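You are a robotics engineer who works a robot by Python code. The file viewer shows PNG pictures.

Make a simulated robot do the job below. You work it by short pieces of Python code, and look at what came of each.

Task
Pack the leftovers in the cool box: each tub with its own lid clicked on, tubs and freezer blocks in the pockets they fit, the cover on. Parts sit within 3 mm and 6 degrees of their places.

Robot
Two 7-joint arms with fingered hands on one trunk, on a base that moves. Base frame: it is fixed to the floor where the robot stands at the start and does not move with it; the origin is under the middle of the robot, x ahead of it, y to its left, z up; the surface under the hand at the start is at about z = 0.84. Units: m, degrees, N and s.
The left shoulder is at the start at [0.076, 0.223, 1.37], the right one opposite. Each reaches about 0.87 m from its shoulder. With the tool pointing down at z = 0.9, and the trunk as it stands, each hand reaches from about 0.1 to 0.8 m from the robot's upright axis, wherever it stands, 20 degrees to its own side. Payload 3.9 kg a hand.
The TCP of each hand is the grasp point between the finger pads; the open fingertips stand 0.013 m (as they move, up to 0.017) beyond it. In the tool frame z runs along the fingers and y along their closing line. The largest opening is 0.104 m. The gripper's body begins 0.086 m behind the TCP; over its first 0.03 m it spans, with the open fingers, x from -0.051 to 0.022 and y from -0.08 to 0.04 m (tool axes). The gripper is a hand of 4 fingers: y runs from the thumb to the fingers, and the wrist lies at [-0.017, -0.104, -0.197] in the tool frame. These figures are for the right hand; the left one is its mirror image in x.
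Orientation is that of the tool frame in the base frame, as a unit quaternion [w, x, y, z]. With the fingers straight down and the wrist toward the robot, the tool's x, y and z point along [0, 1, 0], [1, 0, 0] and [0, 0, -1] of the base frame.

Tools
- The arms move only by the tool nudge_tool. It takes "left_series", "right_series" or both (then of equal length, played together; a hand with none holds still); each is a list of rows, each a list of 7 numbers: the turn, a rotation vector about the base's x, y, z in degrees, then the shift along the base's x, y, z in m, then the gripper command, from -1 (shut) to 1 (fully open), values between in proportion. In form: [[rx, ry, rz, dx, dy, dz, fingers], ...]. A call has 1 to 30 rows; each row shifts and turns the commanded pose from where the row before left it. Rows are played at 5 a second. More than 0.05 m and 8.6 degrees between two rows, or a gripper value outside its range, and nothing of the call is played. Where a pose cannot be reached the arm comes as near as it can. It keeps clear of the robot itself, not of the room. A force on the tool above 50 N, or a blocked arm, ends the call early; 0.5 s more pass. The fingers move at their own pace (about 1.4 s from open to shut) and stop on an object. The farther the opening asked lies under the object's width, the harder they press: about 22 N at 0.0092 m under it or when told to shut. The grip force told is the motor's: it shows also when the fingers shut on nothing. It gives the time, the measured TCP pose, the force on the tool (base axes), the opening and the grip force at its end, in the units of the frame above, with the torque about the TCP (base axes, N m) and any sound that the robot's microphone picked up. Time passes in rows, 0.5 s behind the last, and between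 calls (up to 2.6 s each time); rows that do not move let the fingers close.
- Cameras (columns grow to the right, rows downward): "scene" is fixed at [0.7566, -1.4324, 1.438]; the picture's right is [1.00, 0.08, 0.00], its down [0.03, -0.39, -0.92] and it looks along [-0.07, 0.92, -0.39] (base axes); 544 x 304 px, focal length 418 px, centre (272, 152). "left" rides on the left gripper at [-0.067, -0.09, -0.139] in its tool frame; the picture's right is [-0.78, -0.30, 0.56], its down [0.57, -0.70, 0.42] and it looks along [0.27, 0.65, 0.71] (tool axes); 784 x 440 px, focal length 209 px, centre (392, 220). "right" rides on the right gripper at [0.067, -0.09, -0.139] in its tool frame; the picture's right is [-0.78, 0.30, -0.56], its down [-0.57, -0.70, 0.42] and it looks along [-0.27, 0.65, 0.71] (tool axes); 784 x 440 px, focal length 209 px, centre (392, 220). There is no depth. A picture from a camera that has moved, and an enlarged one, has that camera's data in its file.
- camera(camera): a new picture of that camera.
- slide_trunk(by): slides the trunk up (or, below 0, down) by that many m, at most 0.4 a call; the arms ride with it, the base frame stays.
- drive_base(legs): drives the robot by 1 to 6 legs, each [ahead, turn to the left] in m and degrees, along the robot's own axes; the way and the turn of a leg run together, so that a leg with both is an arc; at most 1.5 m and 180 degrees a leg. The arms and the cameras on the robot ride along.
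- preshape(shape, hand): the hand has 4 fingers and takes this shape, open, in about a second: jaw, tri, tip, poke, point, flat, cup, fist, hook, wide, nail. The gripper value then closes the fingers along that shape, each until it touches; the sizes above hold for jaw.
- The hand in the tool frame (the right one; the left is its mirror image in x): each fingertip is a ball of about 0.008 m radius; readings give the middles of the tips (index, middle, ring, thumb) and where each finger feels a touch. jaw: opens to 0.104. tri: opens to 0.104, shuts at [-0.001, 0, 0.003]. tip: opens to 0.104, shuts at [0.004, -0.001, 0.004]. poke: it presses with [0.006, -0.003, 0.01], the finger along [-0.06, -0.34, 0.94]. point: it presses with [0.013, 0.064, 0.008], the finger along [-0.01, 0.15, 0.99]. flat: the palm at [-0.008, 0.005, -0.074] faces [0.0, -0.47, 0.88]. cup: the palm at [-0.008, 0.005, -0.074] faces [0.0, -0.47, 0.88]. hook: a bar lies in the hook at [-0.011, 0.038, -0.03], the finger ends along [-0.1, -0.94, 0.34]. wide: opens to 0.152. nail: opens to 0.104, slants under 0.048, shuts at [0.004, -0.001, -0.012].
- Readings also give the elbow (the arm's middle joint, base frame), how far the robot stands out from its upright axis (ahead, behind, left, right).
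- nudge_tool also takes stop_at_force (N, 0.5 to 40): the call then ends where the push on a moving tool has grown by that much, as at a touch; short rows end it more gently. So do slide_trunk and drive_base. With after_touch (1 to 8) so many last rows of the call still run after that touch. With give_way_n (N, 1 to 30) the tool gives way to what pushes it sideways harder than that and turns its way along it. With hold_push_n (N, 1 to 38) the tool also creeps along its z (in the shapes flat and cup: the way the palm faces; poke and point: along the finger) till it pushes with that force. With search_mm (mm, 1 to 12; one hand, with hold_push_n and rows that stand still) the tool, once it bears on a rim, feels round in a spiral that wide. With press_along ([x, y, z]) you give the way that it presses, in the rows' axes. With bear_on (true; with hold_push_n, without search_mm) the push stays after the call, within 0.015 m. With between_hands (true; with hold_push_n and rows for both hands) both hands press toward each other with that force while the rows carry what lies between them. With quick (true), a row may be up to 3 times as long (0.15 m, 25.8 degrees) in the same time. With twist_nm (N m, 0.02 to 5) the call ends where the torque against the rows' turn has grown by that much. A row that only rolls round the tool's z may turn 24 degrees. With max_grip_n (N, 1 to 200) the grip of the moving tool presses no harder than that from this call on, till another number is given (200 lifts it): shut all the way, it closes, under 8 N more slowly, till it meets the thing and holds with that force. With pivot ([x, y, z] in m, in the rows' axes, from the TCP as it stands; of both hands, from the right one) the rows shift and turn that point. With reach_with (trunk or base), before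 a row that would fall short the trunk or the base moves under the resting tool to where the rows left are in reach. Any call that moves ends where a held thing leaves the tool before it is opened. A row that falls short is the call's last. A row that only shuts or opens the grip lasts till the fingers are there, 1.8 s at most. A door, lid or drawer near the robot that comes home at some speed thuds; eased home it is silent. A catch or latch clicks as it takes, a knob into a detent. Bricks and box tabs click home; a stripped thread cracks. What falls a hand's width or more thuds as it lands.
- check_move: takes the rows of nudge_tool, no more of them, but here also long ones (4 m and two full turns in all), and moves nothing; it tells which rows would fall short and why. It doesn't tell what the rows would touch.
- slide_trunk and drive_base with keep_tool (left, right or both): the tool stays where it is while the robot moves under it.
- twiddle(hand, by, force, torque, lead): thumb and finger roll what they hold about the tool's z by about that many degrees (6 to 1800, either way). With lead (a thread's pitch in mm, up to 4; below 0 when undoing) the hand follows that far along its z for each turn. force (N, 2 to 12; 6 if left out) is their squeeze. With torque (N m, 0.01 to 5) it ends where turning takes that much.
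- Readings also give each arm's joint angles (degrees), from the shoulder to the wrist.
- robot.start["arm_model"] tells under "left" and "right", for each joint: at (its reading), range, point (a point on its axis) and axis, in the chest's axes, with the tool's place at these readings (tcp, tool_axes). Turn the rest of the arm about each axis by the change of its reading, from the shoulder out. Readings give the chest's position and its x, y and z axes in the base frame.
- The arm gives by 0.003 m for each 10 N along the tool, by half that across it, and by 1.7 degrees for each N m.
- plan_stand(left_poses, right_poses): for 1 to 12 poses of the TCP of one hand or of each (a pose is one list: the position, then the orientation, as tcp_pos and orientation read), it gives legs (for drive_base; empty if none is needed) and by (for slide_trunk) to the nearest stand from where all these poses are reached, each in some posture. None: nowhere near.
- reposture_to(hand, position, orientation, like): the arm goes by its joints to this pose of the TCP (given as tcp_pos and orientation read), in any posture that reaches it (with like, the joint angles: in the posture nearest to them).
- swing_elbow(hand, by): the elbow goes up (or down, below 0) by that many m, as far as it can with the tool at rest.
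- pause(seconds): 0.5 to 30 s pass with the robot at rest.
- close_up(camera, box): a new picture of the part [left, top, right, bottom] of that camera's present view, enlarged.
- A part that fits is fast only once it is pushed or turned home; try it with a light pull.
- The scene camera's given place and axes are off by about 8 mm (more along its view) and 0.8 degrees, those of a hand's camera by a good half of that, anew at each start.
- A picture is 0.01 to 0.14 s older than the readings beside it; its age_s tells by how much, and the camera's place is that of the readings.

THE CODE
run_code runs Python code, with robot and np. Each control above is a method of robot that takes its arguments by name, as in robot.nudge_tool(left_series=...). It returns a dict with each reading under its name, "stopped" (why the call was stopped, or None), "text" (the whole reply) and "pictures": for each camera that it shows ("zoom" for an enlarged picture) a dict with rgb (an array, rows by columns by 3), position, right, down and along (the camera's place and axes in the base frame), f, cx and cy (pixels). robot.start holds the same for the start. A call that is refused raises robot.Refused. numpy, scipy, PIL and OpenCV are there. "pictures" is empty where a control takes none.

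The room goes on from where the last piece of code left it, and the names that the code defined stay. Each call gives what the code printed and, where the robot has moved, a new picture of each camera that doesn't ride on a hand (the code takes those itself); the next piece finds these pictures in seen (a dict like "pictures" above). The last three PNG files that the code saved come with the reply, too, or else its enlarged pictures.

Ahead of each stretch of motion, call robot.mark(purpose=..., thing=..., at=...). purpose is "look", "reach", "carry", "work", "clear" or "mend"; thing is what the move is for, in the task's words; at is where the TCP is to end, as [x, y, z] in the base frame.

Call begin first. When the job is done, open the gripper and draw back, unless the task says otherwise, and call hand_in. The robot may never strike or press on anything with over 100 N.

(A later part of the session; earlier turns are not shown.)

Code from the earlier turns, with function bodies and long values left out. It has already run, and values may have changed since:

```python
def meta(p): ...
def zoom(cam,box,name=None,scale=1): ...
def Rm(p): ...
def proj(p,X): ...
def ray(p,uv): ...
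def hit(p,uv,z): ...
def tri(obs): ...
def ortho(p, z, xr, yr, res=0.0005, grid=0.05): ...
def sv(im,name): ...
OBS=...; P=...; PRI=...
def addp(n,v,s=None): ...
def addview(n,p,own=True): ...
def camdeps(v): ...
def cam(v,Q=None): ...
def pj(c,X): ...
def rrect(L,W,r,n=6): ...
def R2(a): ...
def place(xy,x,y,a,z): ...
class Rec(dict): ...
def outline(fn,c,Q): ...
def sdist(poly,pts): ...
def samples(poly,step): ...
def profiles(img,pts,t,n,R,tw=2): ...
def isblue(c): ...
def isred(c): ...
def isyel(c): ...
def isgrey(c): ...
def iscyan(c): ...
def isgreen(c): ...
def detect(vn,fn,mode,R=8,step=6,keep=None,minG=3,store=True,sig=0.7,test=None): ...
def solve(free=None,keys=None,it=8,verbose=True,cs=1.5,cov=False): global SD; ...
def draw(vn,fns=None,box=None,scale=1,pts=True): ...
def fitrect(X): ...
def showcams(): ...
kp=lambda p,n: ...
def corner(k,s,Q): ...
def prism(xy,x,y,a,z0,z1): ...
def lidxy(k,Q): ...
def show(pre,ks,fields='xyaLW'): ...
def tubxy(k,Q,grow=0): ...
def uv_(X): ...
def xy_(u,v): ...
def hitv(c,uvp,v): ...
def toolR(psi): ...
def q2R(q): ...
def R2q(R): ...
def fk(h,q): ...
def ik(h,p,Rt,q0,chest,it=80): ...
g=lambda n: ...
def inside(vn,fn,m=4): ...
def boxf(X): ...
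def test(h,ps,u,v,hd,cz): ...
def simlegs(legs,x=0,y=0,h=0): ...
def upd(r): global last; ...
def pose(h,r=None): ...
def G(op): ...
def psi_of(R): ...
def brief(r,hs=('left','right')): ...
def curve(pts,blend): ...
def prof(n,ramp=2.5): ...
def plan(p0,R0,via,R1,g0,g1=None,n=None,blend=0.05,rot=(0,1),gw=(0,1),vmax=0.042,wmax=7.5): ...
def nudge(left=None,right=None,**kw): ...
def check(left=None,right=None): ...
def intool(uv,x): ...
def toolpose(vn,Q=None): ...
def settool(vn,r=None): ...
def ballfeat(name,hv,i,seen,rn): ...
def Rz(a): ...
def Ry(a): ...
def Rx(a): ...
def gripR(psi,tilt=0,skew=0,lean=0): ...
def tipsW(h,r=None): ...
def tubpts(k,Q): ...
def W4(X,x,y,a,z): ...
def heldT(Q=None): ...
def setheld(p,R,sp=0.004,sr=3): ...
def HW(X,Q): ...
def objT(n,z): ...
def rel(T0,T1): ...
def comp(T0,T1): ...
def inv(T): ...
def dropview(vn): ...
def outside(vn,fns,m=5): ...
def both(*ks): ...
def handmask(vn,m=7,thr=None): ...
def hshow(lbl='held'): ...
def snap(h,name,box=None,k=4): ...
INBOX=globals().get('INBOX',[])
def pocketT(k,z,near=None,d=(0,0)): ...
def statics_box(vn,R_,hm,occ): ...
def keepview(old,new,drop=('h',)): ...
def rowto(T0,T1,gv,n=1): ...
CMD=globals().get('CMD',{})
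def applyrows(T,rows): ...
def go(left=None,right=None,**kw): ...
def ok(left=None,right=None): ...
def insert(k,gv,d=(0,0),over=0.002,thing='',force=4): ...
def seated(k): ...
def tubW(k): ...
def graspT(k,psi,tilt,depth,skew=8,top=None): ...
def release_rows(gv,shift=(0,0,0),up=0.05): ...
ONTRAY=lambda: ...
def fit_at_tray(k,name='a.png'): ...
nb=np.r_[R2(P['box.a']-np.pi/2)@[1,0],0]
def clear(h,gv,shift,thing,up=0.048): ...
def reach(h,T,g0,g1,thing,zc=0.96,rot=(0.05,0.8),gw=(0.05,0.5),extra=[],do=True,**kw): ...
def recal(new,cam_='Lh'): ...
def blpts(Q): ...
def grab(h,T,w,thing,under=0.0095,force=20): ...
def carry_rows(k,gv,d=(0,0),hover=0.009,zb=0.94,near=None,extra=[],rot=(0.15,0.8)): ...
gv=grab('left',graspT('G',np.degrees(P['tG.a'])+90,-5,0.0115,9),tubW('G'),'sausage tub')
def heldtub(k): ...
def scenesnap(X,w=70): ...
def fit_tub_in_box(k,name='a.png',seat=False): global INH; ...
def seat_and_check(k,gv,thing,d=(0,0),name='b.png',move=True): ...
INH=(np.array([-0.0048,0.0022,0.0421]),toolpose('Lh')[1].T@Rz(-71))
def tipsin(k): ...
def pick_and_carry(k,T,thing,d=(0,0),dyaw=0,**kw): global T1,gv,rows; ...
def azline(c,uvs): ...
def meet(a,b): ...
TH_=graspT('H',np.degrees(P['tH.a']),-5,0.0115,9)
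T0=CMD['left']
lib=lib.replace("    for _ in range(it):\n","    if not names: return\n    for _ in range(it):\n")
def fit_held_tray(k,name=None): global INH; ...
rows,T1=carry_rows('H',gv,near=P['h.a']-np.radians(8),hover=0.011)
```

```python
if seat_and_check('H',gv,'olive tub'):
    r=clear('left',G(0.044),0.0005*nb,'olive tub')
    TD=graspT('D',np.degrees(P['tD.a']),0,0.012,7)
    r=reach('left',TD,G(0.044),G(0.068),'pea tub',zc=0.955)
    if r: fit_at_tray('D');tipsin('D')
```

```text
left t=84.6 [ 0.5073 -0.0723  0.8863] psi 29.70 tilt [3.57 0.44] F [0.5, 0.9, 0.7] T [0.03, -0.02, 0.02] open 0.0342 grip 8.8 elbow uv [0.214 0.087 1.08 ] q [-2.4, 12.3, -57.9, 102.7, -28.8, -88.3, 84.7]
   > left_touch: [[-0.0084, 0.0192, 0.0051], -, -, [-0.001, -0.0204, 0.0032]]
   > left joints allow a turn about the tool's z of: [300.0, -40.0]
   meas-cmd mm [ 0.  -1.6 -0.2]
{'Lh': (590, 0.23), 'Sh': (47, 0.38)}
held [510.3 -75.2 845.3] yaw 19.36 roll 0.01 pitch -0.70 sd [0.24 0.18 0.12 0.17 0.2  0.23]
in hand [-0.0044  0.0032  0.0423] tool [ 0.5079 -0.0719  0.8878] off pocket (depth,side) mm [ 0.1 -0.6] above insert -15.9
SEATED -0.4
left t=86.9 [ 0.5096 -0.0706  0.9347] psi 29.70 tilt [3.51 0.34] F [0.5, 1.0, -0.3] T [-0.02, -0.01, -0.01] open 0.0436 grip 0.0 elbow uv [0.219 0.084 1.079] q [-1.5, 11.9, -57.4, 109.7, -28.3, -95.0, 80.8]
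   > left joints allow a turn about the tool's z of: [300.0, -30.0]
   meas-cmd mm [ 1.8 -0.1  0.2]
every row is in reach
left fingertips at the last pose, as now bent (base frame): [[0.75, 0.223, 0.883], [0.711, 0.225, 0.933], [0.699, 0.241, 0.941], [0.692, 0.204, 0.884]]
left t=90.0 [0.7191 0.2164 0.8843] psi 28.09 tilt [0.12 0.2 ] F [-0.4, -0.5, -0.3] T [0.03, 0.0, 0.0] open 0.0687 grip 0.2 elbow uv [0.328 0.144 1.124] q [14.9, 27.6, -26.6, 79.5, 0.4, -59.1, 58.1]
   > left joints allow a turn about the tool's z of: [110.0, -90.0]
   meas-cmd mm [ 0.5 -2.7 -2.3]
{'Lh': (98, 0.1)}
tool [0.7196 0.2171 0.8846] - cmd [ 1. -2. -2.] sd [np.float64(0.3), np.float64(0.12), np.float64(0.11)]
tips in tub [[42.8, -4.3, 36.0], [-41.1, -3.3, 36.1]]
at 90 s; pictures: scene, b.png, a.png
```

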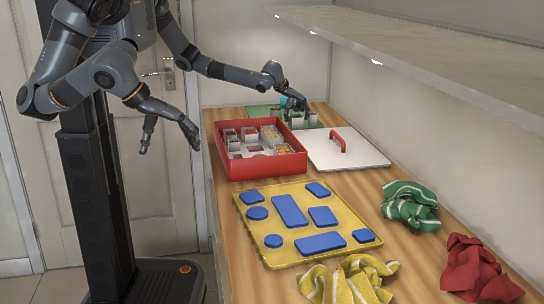

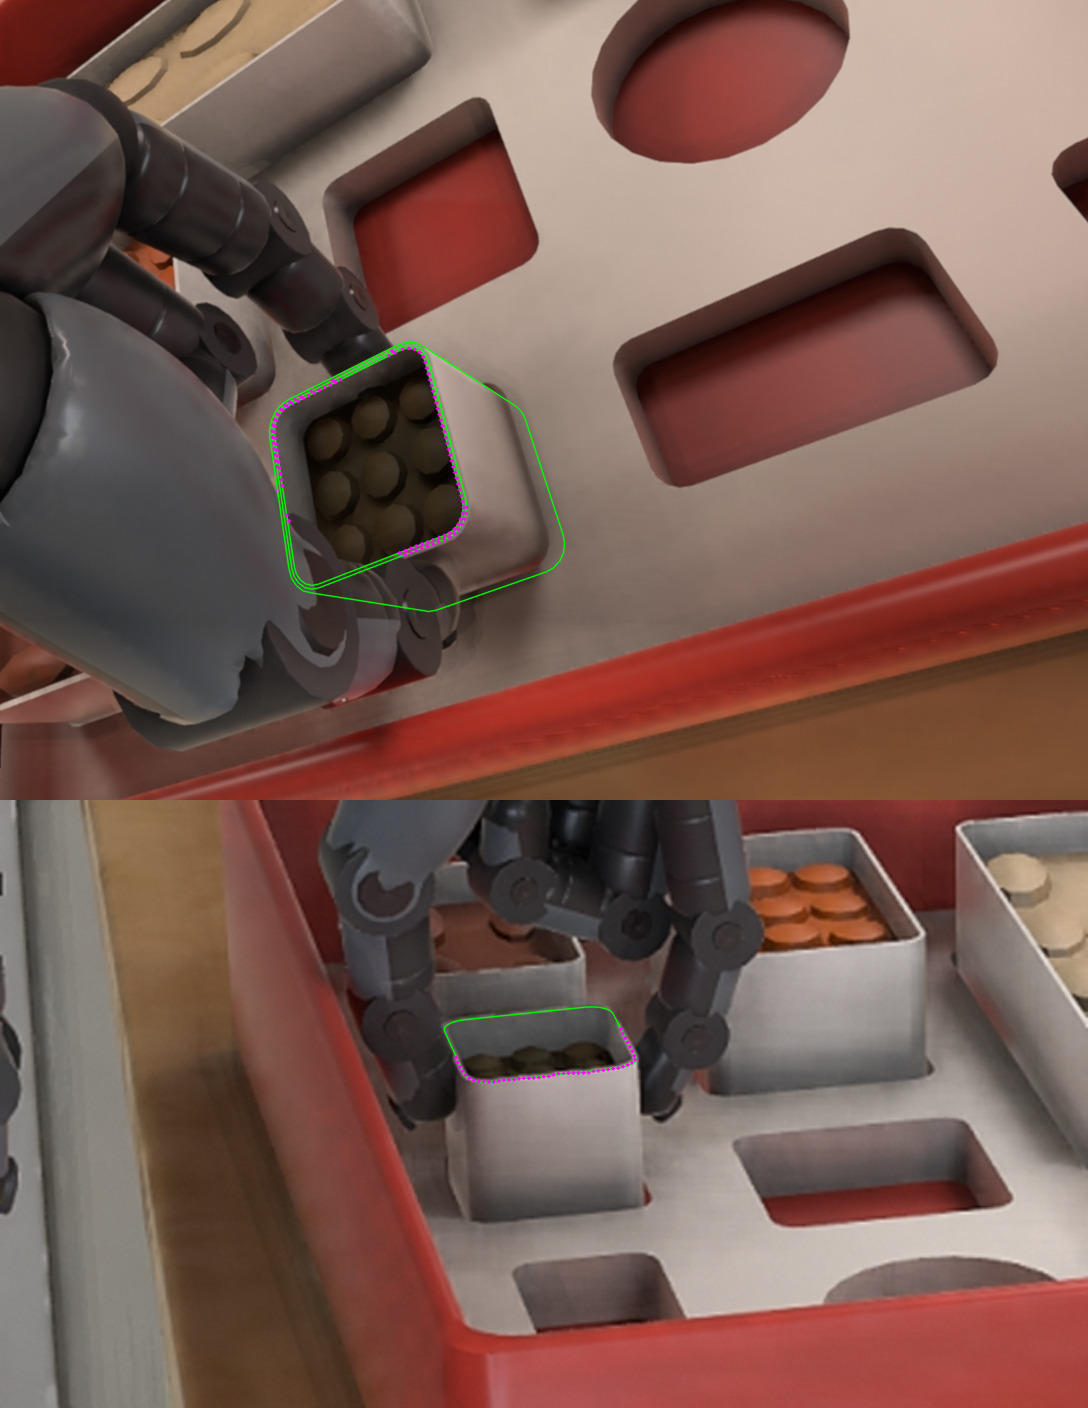

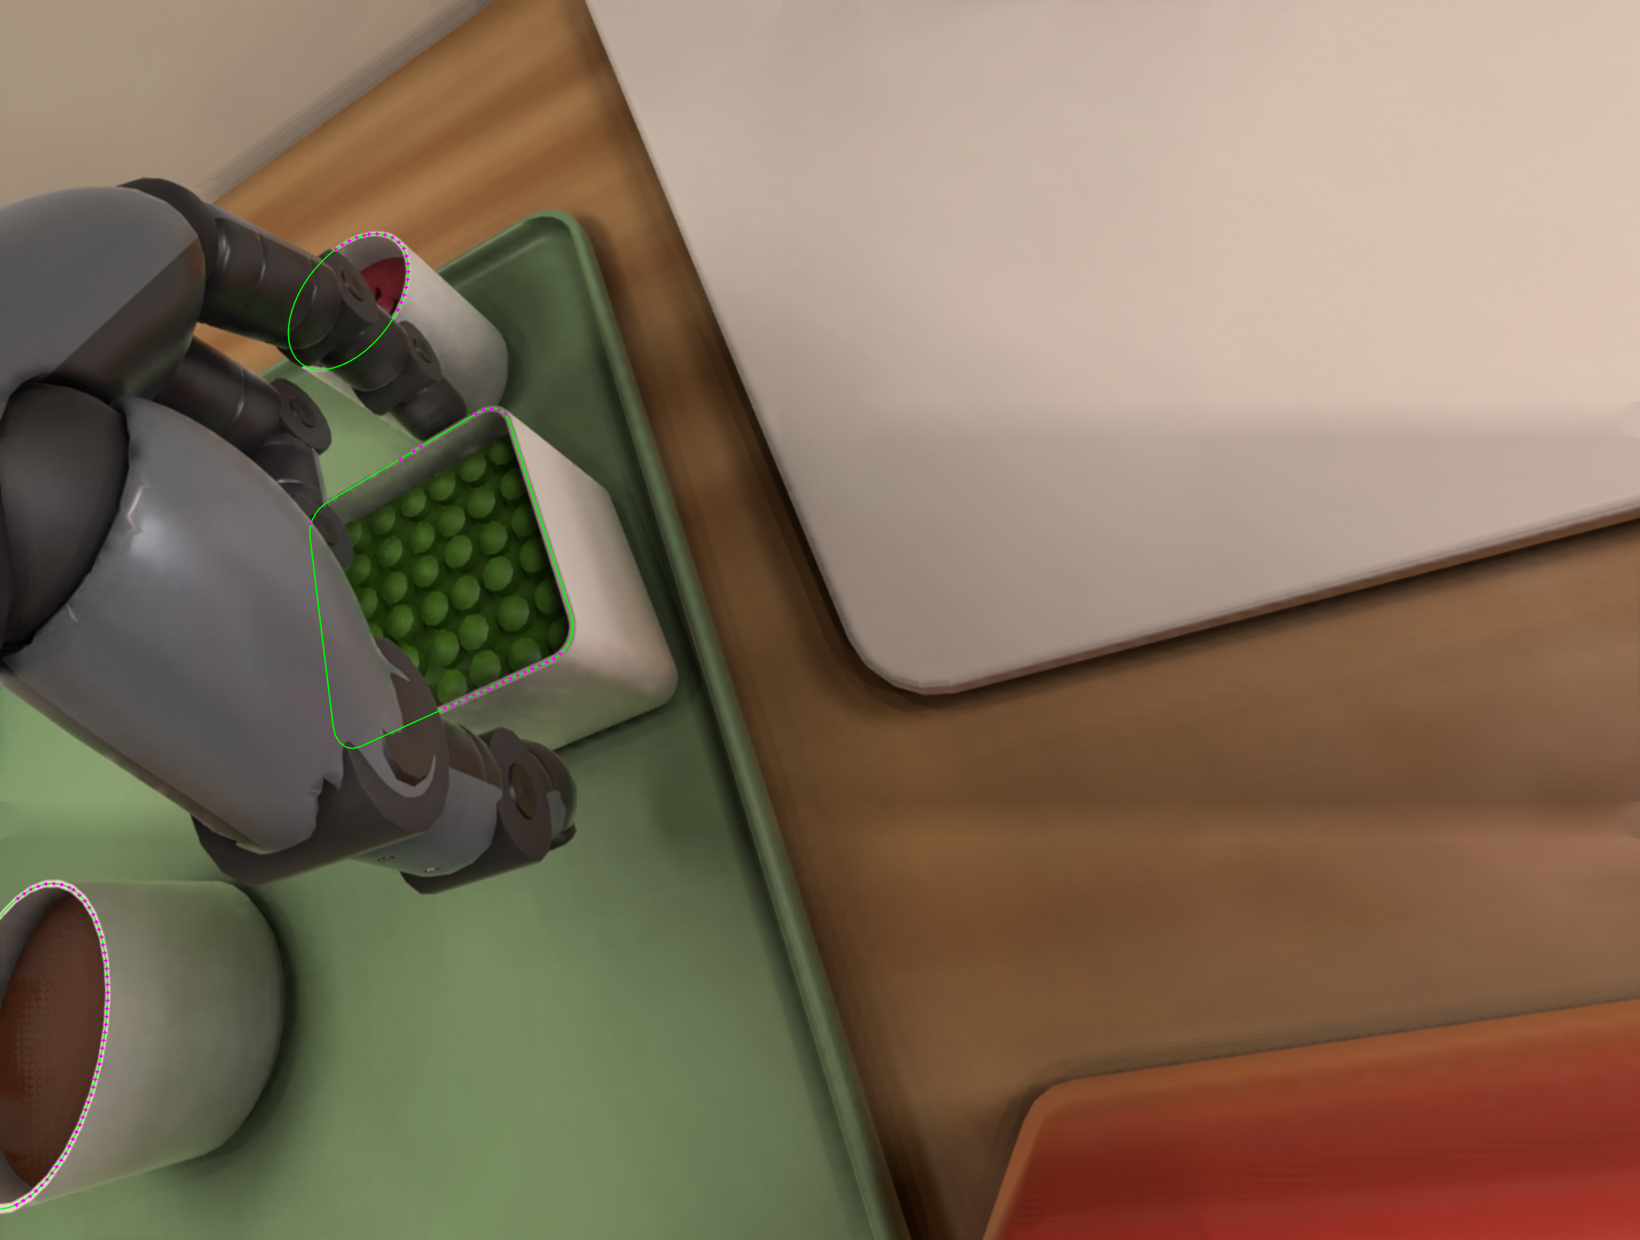

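```python
pick_and_carry('D',TD,'pea tub',hover=0.012)
```

```text
correction mm [-1.  2.  2.]
left t=91.6 [0.7179 0.219  0.8872] psi 28.09 tilt [0.02 0.26] F [-0.6, -0.8, 0.3] T [0.02, -0.02, -0.01] open 0.0464 grip 8.4 elbow uv [0.328 0.15  1.125] q [14.6, 27.9, -26.3, 80.3, 0.7, -59.4, 57.9]
   > left_mean force: [-0.31, 0.17, -0.08]
   > left_touch: [[-0.0095, 0.025, 0.0043], -, -, [-0.0005, -0.0269, 0.0027]]
   > right_mean force: [-0.12, -0.08, 0.18]
   > left joints allow a turn about the tool's z of: [110.0, -90.0]
   meas-cmd mm [ 0.3 -2.1 -1.4]
{'Lh': (318, 0.13)}
held [719.5 215.5 845.1] yaw 19.74 roll -0.08 pitch 0.02 sd [0.15 0.16 0.17 0.15 0.14 0.12]
in hand [-0.0039 -0.0007  0.0422]
15 [ 0.5823 -0.0597  0.9154] 27.388795545729156
every row is in reach
left fingertips at the last pose, as now bent (base frame): [[0.613, -0.056, 0.912], [0.575, -0.053, 0.969], [0.564, -0.038, 0.977], [0.553, -0.076, 0.913]]
left t=95.1 [ 0.5833 -0.0607  0.9148] psi 27.23 tilt [-0.02  0.41] F [-0.9, 0.0, -1.3] T [0.0, 0.01, 0.0] open 0.0473 grip 8.3 elbow uv [0.263 0.075 1.082] q [7.6, 12.1, -53.6, 98.6, -23.4, -87.1, 80.5]
   > left_touch: [[-0.0084, 0.0243, 0.0038], -, -, [-0.0011, -0.0279, 0.0028]]
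   > left joints allow a turn about the tool's z of: [280.0, -40.0]
   meas-cmd mm [ 1.  -1.  -0.6]
{'Lh': (918, 0.58), 'Sh': (23, 1.49)}
held [587.2 -61.5 871.1] yaw 17.64 roll 1.13 pitch -2.19 sd [0.17 0.2  0.17 0.15 0.16 0.16]
in hand [-0.003   0.0026  0.0438] tool [ 0.5838 -0.0602  0.915 ] off pocket (depth,side) mm [4.3 0.4] above insert 9.9
at 95 s; pictures: scene, a.png
```

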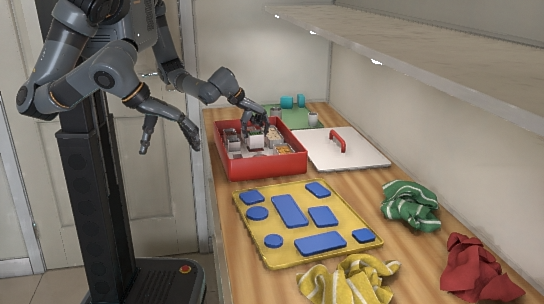

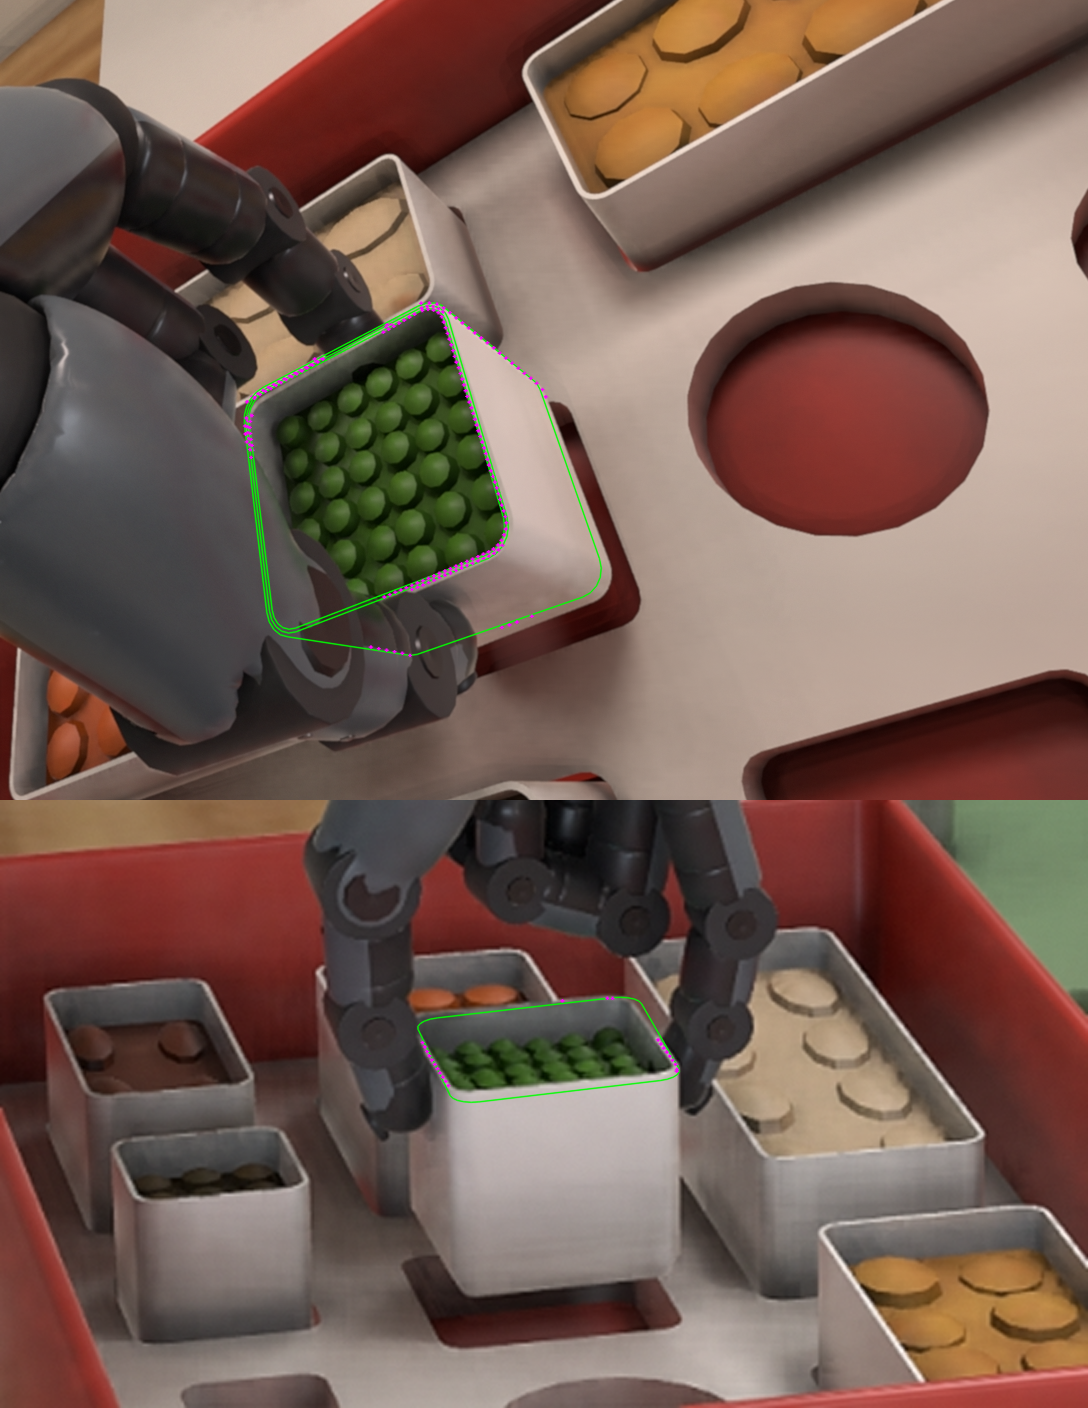

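```python
def fit_tub_in_box(k,name='a.png',seat=False,fresh=True):
    global INH,INH0,FITQ
    INH0=INH
    if fresh: snap('left','Lh',[300,120,690,410])
    else: dropview('Lh')
    setheld(*comp(toolpose('Lh'),INH));hm=handmask('Lh')
    for R_ in(14,4):
        statics_box('Lh',R_,hm,['hs']); solve(free=lambda k:k.startswith('Lh'),cs=R_/2.5,verbose=False)
    setheld(*comp(toolpose('Lh'),INH),*((0.001,0.7) if seat else (0.0015,1.5)))
    if k in 'EF': PRI['h.a']=(P['h.a'],0)
    if fresh: scenesnap(heldT()[0]+[0,0,0.035])
    for R_ in(8,6,4,3):
        if R_<8: detect('Lh','hr','rim',R=R_,step=6,keep=hm)
        detect('Lh','hi','up',R=R_,step=6,keep=hm,sig=1.0)
        if not seat: detect('Lh','hs','any',R=R_,step=8,keep=hm,sig=1.2,minG=3)
        detect('Sh','hr','ridge',R=min(R_,6),step=5,sig=1.5,minG=5)
        solve(free=lambda k:k.startswith(('Lh','h.')),cs=R_/3,verbose=R_==3)
    hshow();INH=rel(toolpose('Lh'),heldT()); e=(heldT()[0][:2]-g('p'+k))@R2(P['box.a']-np.pi/2)
    FITQ=max(np.median(np.abs(sdist(outline(f,cam(v),P),q))) for (v,f),(q,s) in OBS.items() if f[0]=='h')
    print('in hand',INH[0],'tool',toolpose('Lh')[0],'off pocket (depth,side) mm',(e*1000).round(1),'above insert %.1f'%((P['h.z']-P['ins.z'])*1000),'worst fit px %.2f'%FITQ)
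    a=draw('Lh',['hr','hi','hs'],box=[0,100,1090,900]); sv(np.vstack([a[:,:1088],draw('Sh',['hr'])]),name); dropview('Sh')
INH=(np.array([-0.0039,-0.0007,0.0422]),toolR(28.09).T@Rz(20.5))
fit_tub_in_box('D',fresh=False)
```

```text
{'Lh': (966, 0.41), 'Sh': (79, 0.31)}
held [584.8 -64.3 872.5] yaw 19.64 roll -0.21 pitch -0.05 sd [0.11 0.09 0.1  0.12 0.1  0.1 ]
in hand [-0.0045 -0.0009  0.0424] tool [ 0.5838 -0.0602  0.915 ] off pocket (depth,side) mm [ 1.  -1.5] above insert 11.3 worst fit px 0.31
at 95 s; pictures: a.png
```

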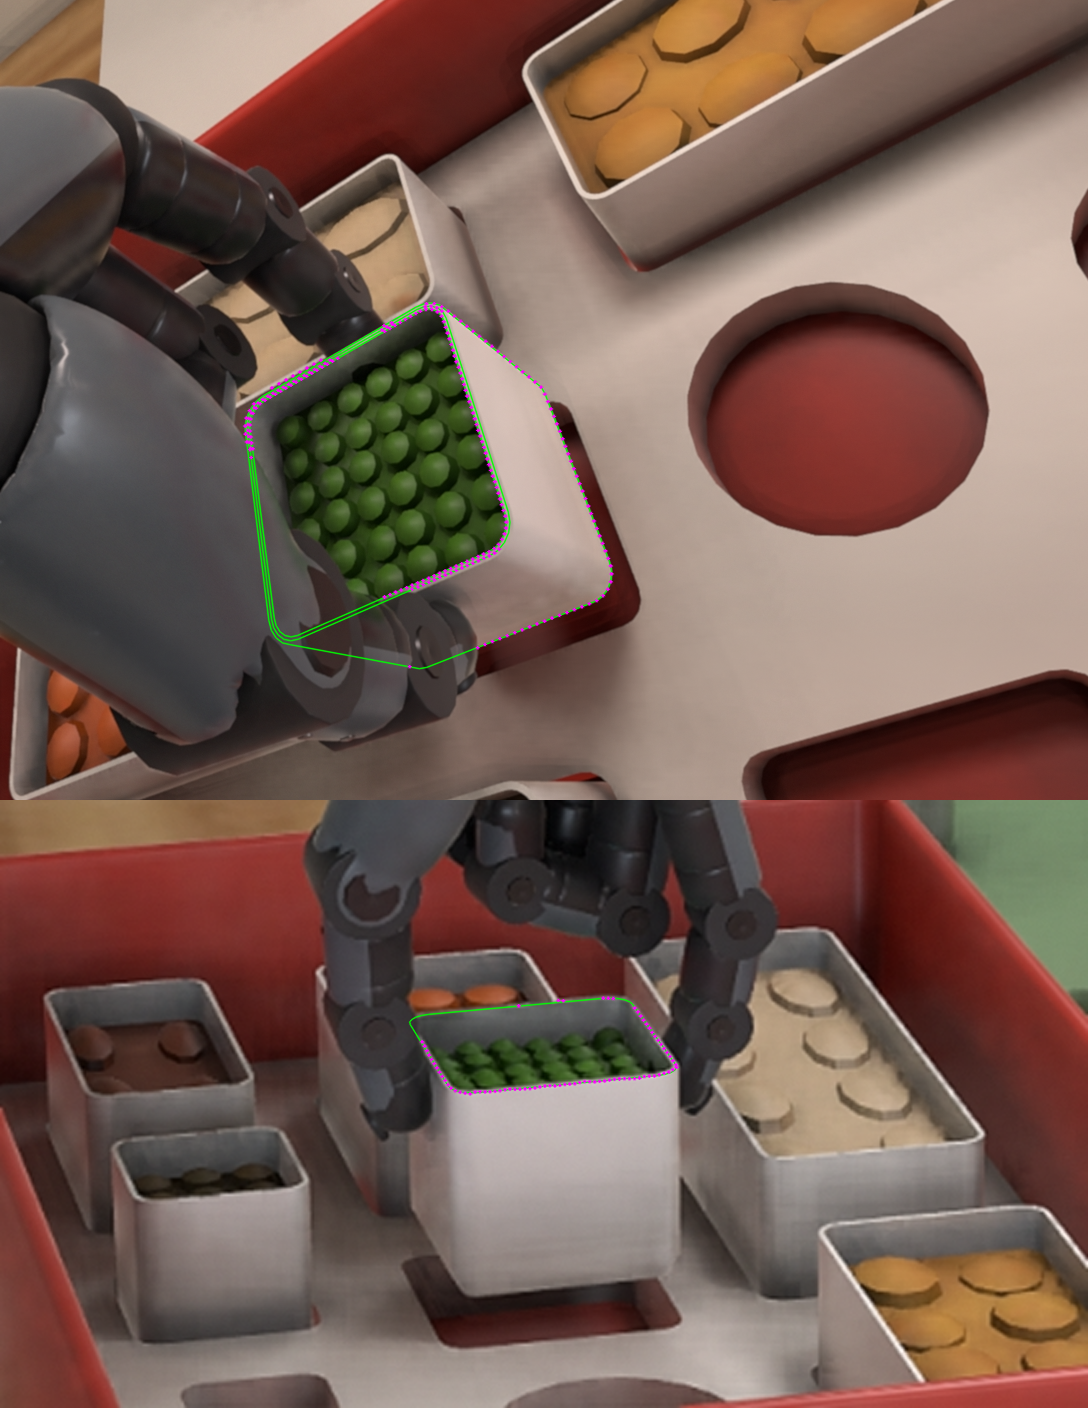

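```python
if seat_and_check('D',gv,'pea tub'):
    r=clear('left',G(0.056),0*nb,'pea tub')
    TE=graspT('E',19,0,0.012,8)
    r=reach('left',TE,G(0.056),G(0.068),'round soup tub',zc=0.955)
    if r: fit_at_tray('E');tipsin('E')
```

```text
left t=96.7 [ 0.5815 -0.0603  0.887 ] psi 26.75 tilt [-0.01  0.41] F [-0.1, 0.6, 0.2] T [-0.05, 0.0, 0.01] open 0.0473 grip 8.3 elbow uv [0.267 0.078 1.086] q [7.7, 12.7, -55.0, 94.6, -23.3, -83.3, 83.1]
   > left_touch: [[-0.0088, 0.0238, 0.0032], -, -, [-0.0012, -0.0283, 0.0039]]
   > left joints allow a turn about the tool's z of: [280.0, -40.0]
   meas-cmd mm [ 0.5 -1.6  0.4]
{'Lh': (801, 0.3), 'Sh': (77, 0.41)}
held [583.3 -64.5 845.2] yaw 19.16 roll 0.14 pitch 0.13 sd [0.18 0.13 0.12 0.13 0.14 0.15]
in hand [-0.0042 -0.001   0.0422] tool [ 0.5826 -0.0606  0.8874] off pocket (depth,side) mm [-0.4 -1.2] above insert -16.0 worst fit px 0.41
SEATED -0.5
left t=98.8 [ 0.5806 -0.0612  0.936 ] psi 26.76 tilt [0.14 0.45] F [0.2, 0.2, -0.9] T [0.0, 0.03, 0.01] open 0.058 grip 0.1 elbow uv [0.267 0.077 1.084] q [7.8, 12.3, -53.2, 102.2, -22.9, -89.9, 78.3]
   > left joints allow a turn about the tool's z of: [280.0, -40.0]
   meas-cmd mm [-0.4 -2.5  1.4]
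every row is in reach
left fingertips at the last pose, as now bent (base frame): [[0.667, 0.312, 0.883], [0.623, 0.313, 0.934], [0.611, 0.329, 0.942], [0.598, 0.288, 0.884]]
left t=101.8 [0.6325 0.3047 0.8873] psi 27.17 tilt [-0.23  0.28] F [1.1, 0.8, 1.3] T [0.01, -0.03, 0.0] open 0.0686 grip 0.0 elbow uv [0.259 0.226 1.141] q [-1.9, 40.8, -19.9, 94.5, 7.7, -53.6, 54.5]
   > left joints allow a turn about the tool's z of: [140.0, -140.0]
   meas-cmd mm [ 2.1 -1.2  0.7]
{'Lh': (33, 0.18)}
tool [0.6323 0.3056 0.8886] - cmd [ 1.9 -0.3  2. ] sd [np.float64(0.3), np.float64(0.33), np.float64(0.4)]
tips in tub [[42.5, 13.5, 38.5], [-36.9, -15.2, 41.1]]
at 102 s; pictures: scene, b.png, a.png
```

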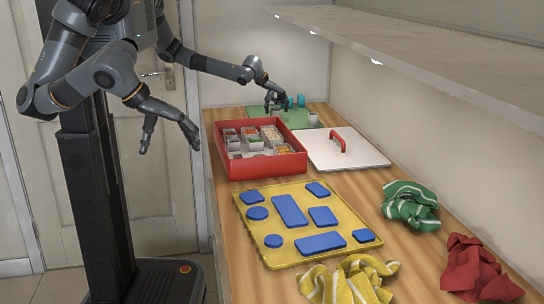

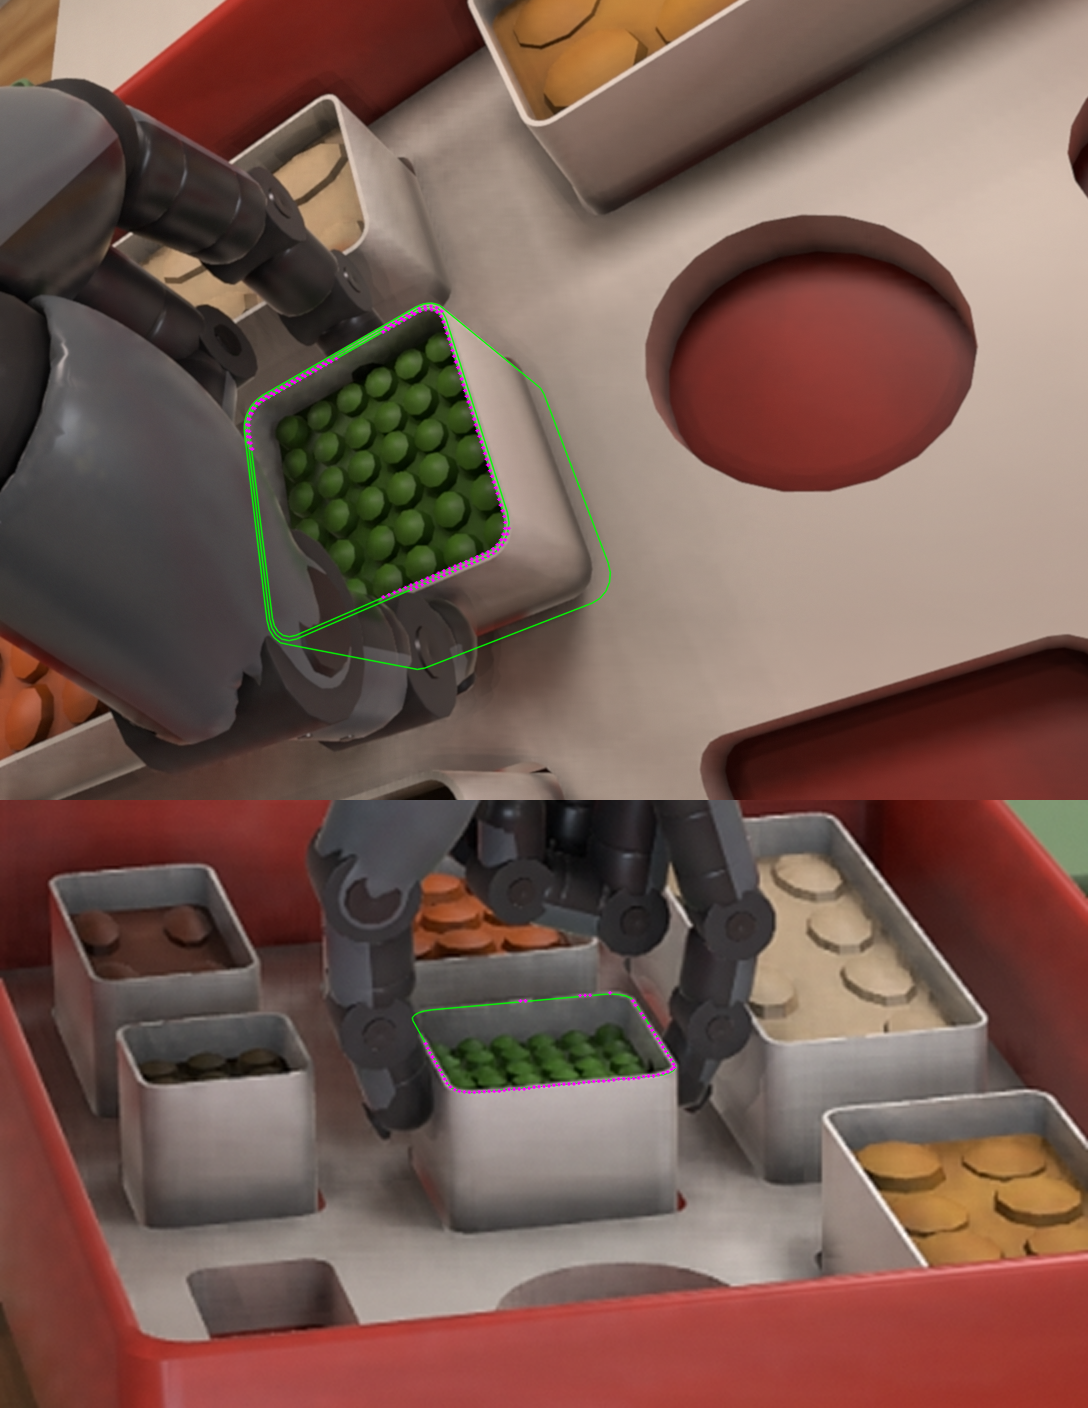

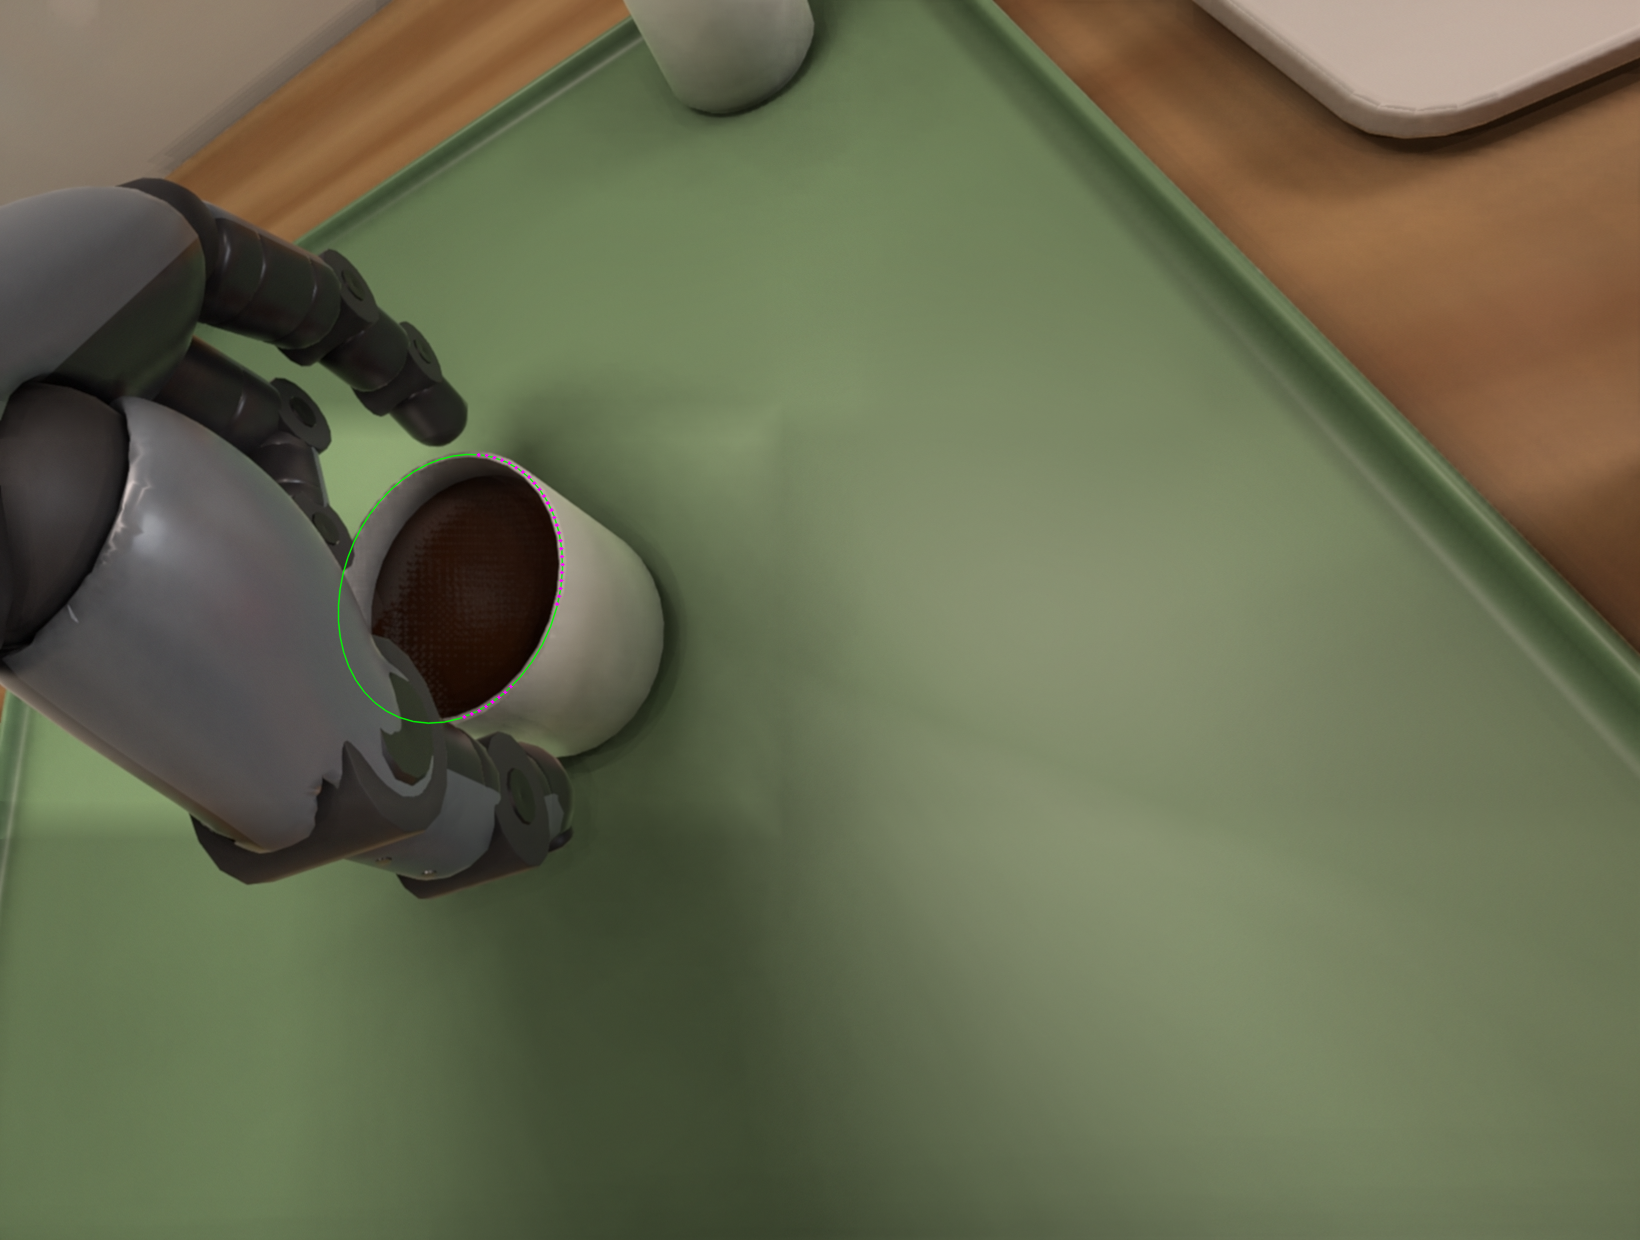

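```python
def fit_at_tray(k,name='a.png',fresh=True):
    if fresh: snap('left','Lh',[280,120,690,430])
    hm=handmask('Lh')
    for R_ in(14,5,3):
        for j in ONTRAY():
            detect('Lh','t'+j,'rim',R=R_,step=8,keep=hm)
            if R_<10: detect('Lh','s'+j,'any',R=R_,step=8,keep=hm,sig=1.2)
        for j in 'IJ':
            if j not in INBOX: detect('Lh','s'+j,'cyan',R=R_,step=8,keep=hm,sig=1.2,minG=2)
        solve(free=lambda k:k.startswith('Lh'),cs=R_/2.5,verbose=R_==3)
    p,R=toolpose('Lh'); print('tool',p,'- cmd',((p-CMD['left'][0])*1000).round(1),'sd',np.round([SD['Lh.t%d'%i]*1000 for i in range(3)],2))
    if name: sv(draw('Lh'),name)
fit_at_tray('E','b.png',False);tipsin('E')
pick_and_carry('E',TE,'round soup tub',hover=0.012)
```

```text
{'Lh': (131, 0.18)}
tool [0.6324 0.3056 0.8884] - cmd [ 2.  -0.2  1.9] sd [0.2  0.23 0.24]
tips in tub [[42.5, 13.6, 38.4], [-36.8, -15.1, 40.9]]
correction mm [-2.   0.2 -1.9]
left t=103.6 [0.6311 0.3049 0.8855] psi 27.17 tilt [-0.23  0.28] F [0.5, 0.0, -0.4] T [-0.03, 0.04, 0.01] open 0.0461 grip 7.6 elbow uv [0.257 0.225 1.143] q [-2.3, 40.7, -20.0, 94.5, 7.4, -53.3, 54.7]
   > left_mean force: [-0.14, 0.09, 0.05]
   > left_touch: [[-0.0087, 0.023, 0.0043], -, -, [-0.0001, -0.0277, 0.0026]]
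   > right_mean force: [0.32, 0.55, 0.15]
   > left joints allow a turn about the tool's z of: [50.0, -150.0]
   meas-cmd mm [ 2.7 -1.2  0.8]
{'Lh': (162, 0.17)}
held [630.7 301.8 845.3] yaw 0.00 roll -0.05 pitch -0.07 sd [0.83 0.82 0.43 0.   0.15 0.17]
in hand [-0.0036 -0.0018  0.0406]
19 [ 0.609  -0.1341  0.9138] 27.136141817695016
every row is in reach
left fingertips at the last pose, as now bent (base frame): [[0.638, -0.131, 0.91], [0.602, -0.127, 0.967], [0.589, -0.112, 0.975], [0.579, -0.151, 0.911]]
left t=107.9 [ 0.6095 -0.135   0.9134] psi 27.17 tilt [-0.23  0.28] F [0.2, -0.6, -1.0] T [-0.01, 0.02, 0.01] open 0.0469 grip 8.1 elbow uv [0.309 0.016 1.103] q [19.2, 4.0, -59.5, 84.8, -19.0, -89.0, 88.1]
   > left_touch: [[-0.009, 0.0232, 0.004], -, -, [0.0003, -0.0281, 0.0036]]
   > left joints allow a turn about the tool's z of: [260.0, -20.0]
   meas-cmd mm [ 0.5 -0.9 -0.4]
{'Lh': (693, 0.45), 'Sh': (72, 0.43)}
held [ 610.  -139.3  872.9] yaw -0.07 roll -0.66 pitch -0.29 sd [0.12 0.11 0.1  0.   0.1  0.12]
in hand [-0.0042 -0.0023  0.0406] tool [ 0.6101 -0.1347  0.9136] off pocket (depth,side) mm [ 0.4 -1.7] above insert 11.7 worst fit px 0.43
at 108 s; pictures: scene, b.png, a.png
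```

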